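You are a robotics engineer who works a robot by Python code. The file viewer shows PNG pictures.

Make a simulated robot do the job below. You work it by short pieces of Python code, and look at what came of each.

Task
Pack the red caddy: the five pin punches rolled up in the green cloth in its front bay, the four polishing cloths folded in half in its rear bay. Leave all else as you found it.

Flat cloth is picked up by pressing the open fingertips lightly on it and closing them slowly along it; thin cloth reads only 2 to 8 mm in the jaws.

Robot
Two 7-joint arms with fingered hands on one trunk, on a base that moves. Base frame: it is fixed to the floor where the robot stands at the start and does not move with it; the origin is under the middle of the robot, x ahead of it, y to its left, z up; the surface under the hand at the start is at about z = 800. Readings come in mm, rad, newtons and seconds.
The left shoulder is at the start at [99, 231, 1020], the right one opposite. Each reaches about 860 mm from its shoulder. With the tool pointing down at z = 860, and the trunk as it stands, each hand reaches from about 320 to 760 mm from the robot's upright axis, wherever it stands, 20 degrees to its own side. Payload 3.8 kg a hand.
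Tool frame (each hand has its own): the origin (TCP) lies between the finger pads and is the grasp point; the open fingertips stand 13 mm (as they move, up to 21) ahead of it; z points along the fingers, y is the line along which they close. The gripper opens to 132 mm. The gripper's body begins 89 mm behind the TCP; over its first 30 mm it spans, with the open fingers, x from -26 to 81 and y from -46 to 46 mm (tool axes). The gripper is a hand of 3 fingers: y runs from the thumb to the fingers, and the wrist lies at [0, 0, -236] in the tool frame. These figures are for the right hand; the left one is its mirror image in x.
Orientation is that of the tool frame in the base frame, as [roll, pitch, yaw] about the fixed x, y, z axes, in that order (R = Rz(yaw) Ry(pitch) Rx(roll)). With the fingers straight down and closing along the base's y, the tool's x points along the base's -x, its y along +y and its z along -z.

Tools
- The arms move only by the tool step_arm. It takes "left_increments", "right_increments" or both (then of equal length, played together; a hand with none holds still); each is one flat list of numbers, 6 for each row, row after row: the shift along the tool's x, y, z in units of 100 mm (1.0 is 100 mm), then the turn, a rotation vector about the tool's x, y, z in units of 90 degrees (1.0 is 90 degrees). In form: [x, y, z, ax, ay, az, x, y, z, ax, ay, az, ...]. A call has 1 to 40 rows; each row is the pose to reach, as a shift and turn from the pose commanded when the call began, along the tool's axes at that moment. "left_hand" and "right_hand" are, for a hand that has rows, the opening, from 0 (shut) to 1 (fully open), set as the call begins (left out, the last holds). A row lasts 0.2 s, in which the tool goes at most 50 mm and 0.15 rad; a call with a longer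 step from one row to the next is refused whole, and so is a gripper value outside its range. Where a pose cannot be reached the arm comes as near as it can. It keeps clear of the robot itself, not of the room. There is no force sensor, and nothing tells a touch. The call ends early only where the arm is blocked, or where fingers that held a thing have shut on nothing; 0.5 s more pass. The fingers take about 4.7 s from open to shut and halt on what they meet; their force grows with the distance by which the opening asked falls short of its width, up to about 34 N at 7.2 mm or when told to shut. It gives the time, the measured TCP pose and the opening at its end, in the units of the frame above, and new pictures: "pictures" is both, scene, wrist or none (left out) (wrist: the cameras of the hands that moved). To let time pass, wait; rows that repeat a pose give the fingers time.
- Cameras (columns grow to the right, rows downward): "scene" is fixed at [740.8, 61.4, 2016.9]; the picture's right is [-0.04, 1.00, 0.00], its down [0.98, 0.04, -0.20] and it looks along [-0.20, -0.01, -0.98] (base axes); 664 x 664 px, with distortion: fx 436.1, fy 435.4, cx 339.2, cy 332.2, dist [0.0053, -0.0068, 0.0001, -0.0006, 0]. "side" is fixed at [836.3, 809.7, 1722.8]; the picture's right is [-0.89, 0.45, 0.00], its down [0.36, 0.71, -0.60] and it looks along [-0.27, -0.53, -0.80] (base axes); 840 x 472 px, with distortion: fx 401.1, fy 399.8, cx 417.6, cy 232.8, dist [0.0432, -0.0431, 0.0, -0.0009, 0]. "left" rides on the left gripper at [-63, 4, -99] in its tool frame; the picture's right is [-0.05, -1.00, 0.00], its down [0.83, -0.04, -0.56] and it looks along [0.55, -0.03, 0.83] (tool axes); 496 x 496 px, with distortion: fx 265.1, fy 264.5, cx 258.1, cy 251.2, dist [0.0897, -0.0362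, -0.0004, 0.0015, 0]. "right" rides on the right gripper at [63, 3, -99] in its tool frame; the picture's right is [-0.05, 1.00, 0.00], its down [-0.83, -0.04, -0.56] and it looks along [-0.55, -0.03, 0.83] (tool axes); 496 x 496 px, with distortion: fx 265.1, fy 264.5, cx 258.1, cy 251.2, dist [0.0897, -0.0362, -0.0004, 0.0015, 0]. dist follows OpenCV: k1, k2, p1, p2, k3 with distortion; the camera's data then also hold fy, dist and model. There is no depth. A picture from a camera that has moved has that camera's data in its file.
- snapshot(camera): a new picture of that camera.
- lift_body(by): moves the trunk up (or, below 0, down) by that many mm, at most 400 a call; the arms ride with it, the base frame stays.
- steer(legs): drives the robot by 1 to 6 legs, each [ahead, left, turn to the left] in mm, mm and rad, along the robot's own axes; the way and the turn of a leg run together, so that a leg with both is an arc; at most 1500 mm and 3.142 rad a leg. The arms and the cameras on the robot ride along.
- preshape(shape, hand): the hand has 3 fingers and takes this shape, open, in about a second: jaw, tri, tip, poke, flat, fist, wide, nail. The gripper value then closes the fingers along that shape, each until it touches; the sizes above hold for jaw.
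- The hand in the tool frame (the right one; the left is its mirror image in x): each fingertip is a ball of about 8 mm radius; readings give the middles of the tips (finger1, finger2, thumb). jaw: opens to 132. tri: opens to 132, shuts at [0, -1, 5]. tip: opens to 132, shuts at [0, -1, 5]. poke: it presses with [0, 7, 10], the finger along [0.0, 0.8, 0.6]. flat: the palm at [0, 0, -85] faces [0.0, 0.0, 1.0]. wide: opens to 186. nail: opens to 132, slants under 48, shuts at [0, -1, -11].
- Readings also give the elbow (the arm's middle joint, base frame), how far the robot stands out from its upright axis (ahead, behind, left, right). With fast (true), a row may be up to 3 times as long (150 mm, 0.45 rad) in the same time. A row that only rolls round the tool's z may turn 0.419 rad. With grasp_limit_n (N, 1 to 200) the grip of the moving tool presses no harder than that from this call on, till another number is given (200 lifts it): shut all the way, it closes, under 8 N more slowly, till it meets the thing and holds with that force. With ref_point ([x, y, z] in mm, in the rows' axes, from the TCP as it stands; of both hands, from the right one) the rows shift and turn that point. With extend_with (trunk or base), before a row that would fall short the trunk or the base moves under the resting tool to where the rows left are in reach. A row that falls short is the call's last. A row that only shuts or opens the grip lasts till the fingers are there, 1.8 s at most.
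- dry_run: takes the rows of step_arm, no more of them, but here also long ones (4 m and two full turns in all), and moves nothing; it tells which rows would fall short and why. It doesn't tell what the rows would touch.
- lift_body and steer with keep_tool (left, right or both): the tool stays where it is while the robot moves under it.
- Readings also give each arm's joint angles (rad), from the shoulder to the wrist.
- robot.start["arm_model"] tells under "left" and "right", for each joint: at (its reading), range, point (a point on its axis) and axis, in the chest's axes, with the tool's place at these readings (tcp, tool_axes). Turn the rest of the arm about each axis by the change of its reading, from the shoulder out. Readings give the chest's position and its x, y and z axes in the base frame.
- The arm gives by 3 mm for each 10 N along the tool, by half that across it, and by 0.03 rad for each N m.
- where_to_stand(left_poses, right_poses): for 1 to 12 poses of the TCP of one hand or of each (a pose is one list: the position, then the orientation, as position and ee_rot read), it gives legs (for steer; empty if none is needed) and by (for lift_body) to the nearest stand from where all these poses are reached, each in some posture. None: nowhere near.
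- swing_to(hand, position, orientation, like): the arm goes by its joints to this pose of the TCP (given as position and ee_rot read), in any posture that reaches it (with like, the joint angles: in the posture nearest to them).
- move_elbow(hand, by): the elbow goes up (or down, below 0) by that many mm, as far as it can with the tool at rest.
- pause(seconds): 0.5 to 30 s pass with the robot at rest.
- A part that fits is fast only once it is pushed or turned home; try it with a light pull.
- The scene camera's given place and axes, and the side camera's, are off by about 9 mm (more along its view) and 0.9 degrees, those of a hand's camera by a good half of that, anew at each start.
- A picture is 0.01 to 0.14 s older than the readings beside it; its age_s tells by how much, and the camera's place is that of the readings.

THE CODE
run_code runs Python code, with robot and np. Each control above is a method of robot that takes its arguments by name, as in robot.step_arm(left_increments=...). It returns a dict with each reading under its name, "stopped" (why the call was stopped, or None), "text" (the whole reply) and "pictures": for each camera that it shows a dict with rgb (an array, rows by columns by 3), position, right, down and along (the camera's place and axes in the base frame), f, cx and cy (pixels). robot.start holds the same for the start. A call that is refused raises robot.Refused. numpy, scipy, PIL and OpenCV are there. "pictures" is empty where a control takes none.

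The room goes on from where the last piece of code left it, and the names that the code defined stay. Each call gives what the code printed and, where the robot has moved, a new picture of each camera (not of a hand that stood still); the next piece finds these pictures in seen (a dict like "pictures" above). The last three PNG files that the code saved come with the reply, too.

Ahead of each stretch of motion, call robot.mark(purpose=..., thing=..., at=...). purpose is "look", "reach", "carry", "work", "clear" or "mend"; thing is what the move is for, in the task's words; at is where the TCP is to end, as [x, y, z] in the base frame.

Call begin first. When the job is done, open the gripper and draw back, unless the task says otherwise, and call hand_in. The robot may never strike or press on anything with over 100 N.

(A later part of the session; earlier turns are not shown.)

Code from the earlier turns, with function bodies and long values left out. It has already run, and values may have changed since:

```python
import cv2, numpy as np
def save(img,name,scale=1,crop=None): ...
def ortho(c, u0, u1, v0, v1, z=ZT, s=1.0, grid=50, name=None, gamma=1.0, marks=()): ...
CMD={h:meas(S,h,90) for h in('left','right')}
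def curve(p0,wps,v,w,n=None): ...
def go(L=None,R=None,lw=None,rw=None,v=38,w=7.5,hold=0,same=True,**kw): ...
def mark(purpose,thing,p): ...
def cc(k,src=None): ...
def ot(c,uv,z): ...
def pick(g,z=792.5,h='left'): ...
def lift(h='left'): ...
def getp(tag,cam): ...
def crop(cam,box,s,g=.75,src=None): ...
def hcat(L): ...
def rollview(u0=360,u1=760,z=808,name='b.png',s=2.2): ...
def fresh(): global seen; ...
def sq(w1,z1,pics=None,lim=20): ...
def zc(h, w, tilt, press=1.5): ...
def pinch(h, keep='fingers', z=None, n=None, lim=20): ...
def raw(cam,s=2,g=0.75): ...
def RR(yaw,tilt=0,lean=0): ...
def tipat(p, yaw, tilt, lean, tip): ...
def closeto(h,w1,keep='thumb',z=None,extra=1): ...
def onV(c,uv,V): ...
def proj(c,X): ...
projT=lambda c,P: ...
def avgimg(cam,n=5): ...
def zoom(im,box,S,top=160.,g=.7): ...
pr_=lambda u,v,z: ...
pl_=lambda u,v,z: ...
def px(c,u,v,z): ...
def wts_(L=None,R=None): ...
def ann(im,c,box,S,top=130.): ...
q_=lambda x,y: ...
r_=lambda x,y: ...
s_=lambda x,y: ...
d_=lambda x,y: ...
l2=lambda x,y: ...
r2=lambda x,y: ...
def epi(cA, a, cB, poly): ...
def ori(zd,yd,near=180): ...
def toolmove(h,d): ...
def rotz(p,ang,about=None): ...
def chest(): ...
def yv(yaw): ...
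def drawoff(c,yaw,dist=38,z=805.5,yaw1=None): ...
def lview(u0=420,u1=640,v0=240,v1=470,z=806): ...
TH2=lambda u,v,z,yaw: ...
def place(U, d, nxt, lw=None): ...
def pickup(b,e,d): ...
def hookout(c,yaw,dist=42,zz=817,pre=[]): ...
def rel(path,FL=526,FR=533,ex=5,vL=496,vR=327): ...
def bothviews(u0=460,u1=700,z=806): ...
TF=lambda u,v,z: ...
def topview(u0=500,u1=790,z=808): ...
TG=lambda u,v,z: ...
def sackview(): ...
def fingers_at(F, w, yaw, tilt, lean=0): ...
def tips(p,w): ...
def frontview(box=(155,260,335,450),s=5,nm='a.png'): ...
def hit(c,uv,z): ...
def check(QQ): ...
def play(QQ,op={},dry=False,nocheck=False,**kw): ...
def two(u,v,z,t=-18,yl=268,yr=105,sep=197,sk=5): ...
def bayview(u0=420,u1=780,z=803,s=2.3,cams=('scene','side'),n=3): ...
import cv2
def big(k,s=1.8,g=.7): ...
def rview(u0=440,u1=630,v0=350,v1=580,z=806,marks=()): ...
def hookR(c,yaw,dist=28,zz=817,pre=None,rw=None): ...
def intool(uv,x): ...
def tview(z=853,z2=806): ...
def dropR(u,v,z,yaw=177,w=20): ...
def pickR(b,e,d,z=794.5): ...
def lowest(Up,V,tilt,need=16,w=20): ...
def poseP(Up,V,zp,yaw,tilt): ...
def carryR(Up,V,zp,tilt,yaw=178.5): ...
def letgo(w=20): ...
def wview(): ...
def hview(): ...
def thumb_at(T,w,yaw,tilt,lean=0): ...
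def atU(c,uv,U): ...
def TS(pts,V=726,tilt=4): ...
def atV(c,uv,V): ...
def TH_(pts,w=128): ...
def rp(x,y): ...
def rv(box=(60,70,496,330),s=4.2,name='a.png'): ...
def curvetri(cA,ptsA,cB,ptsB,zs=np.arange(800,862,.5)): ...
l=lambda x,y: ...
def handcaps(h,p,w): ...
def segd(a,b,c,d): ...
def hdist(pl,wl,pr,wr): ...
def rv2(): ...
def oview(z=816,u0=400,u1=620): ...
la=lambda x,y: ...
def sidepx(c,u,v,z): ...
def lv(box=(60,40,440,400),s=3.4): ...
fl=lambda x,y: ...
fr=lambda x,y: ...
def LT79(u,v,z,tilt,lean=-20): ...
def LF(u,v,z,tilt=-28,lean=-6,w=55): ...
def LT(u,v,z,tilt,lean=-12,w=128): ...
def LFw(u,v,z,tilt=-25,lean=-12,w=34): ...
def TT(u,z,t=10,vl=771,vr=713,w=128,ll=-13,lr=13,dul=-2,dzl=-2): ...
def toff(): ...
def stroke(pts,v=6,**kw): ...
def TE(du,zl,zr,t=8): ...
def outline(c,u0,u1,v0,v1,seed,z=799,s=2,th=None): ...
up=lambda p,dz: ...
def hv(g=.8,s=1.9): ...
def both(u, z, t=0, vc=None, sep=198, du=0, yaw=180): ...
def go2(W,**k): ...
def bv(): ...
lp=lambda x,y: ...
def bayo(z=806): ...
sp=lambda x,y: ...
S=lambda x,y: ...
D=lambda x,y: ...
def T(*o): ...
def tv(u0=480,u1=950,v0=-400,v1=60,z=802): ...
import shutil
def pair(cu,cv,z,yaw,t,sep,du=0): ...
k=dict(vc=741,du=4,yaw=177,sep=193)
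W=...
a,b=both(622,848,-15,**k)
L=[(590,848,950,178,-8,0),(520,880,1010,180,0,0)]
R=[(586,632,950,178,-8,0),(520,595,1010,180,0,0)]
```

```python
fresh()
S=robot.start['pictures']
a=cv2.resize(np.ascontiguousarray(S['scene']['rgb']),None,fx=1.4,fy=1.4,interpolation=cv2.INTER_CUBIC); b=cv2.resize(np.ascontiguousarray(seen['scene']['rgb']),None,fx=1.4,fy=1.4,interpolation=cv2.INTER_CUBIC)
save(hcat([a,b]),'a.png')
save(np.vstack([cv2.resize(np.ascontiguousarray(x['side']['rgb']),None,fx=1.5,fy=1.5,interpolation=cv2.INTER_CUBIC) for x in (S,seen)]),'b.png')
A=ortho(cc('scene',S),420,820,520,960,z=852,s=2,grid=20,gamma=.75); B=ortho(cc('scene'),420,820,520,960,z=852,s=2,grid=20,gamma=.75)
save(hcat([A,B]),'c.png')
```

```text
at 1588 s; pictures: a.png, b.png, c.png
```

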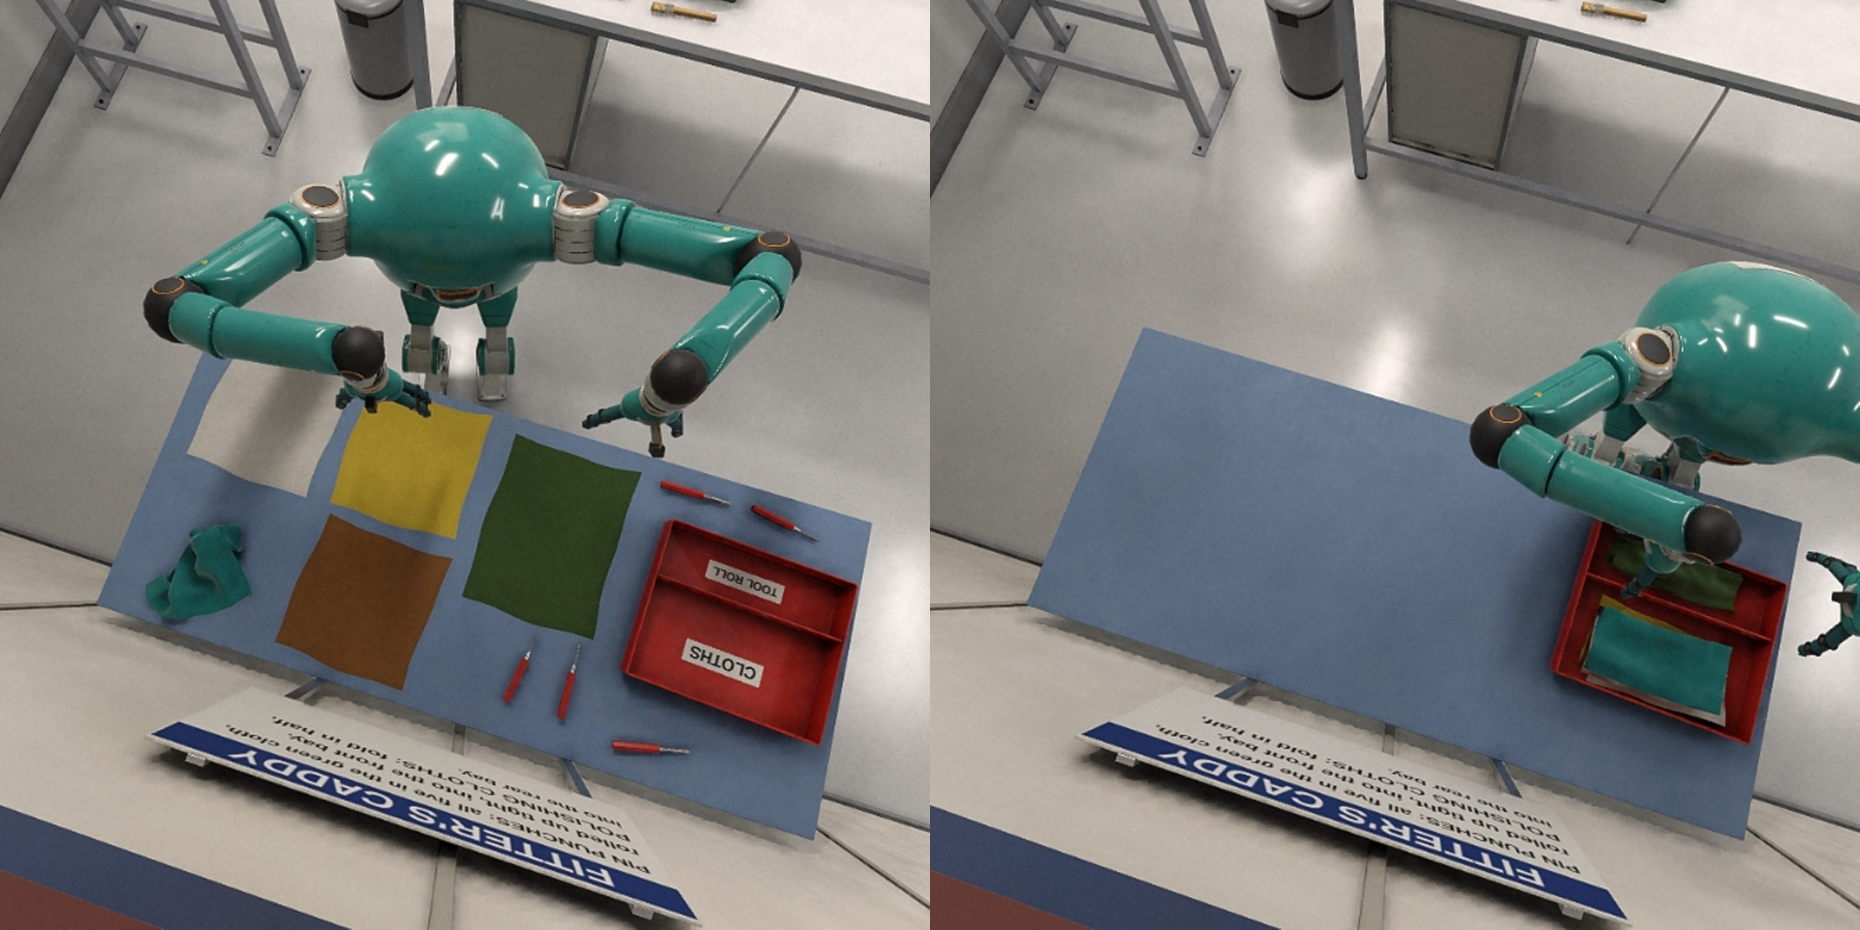

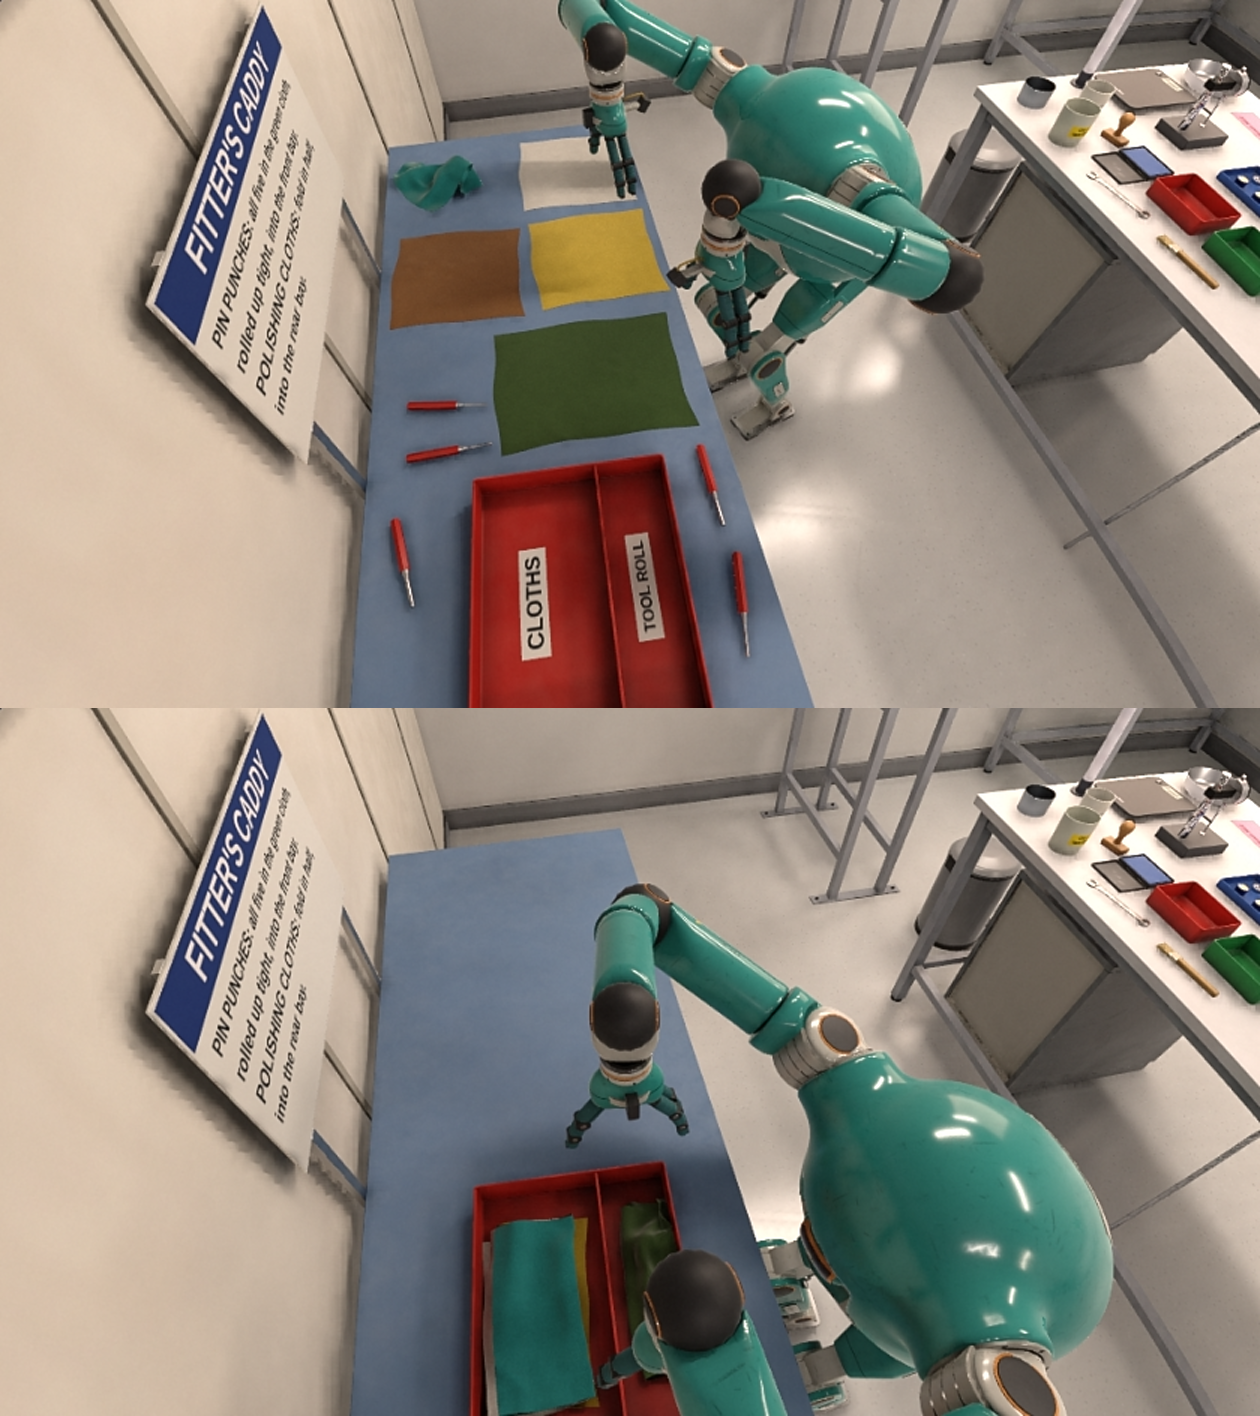

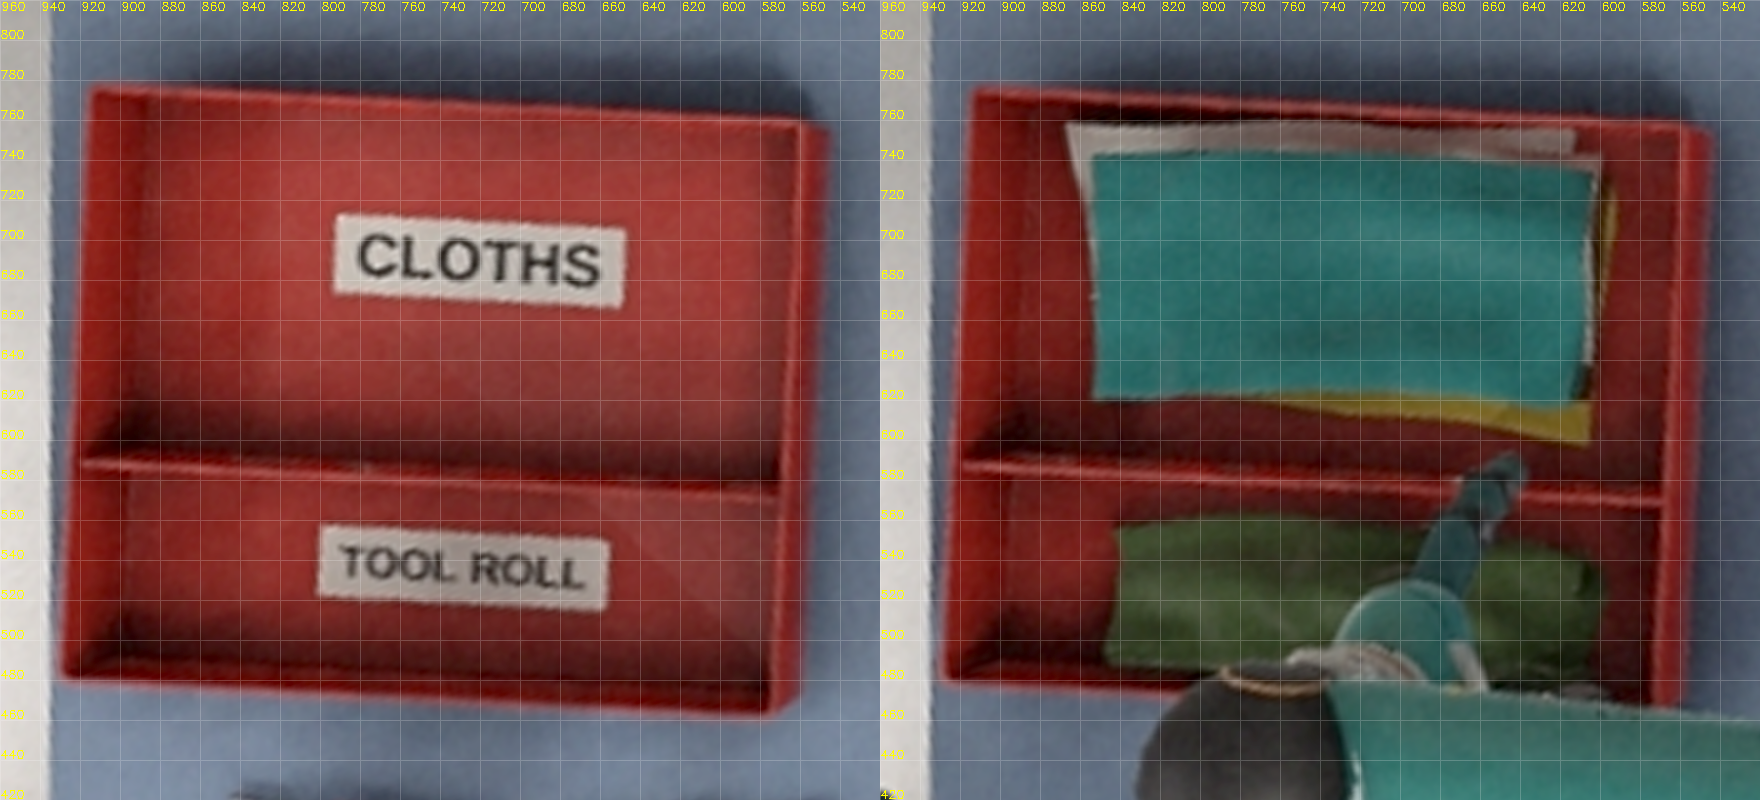

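Request:
hand_in()

```text
Handed in.
```

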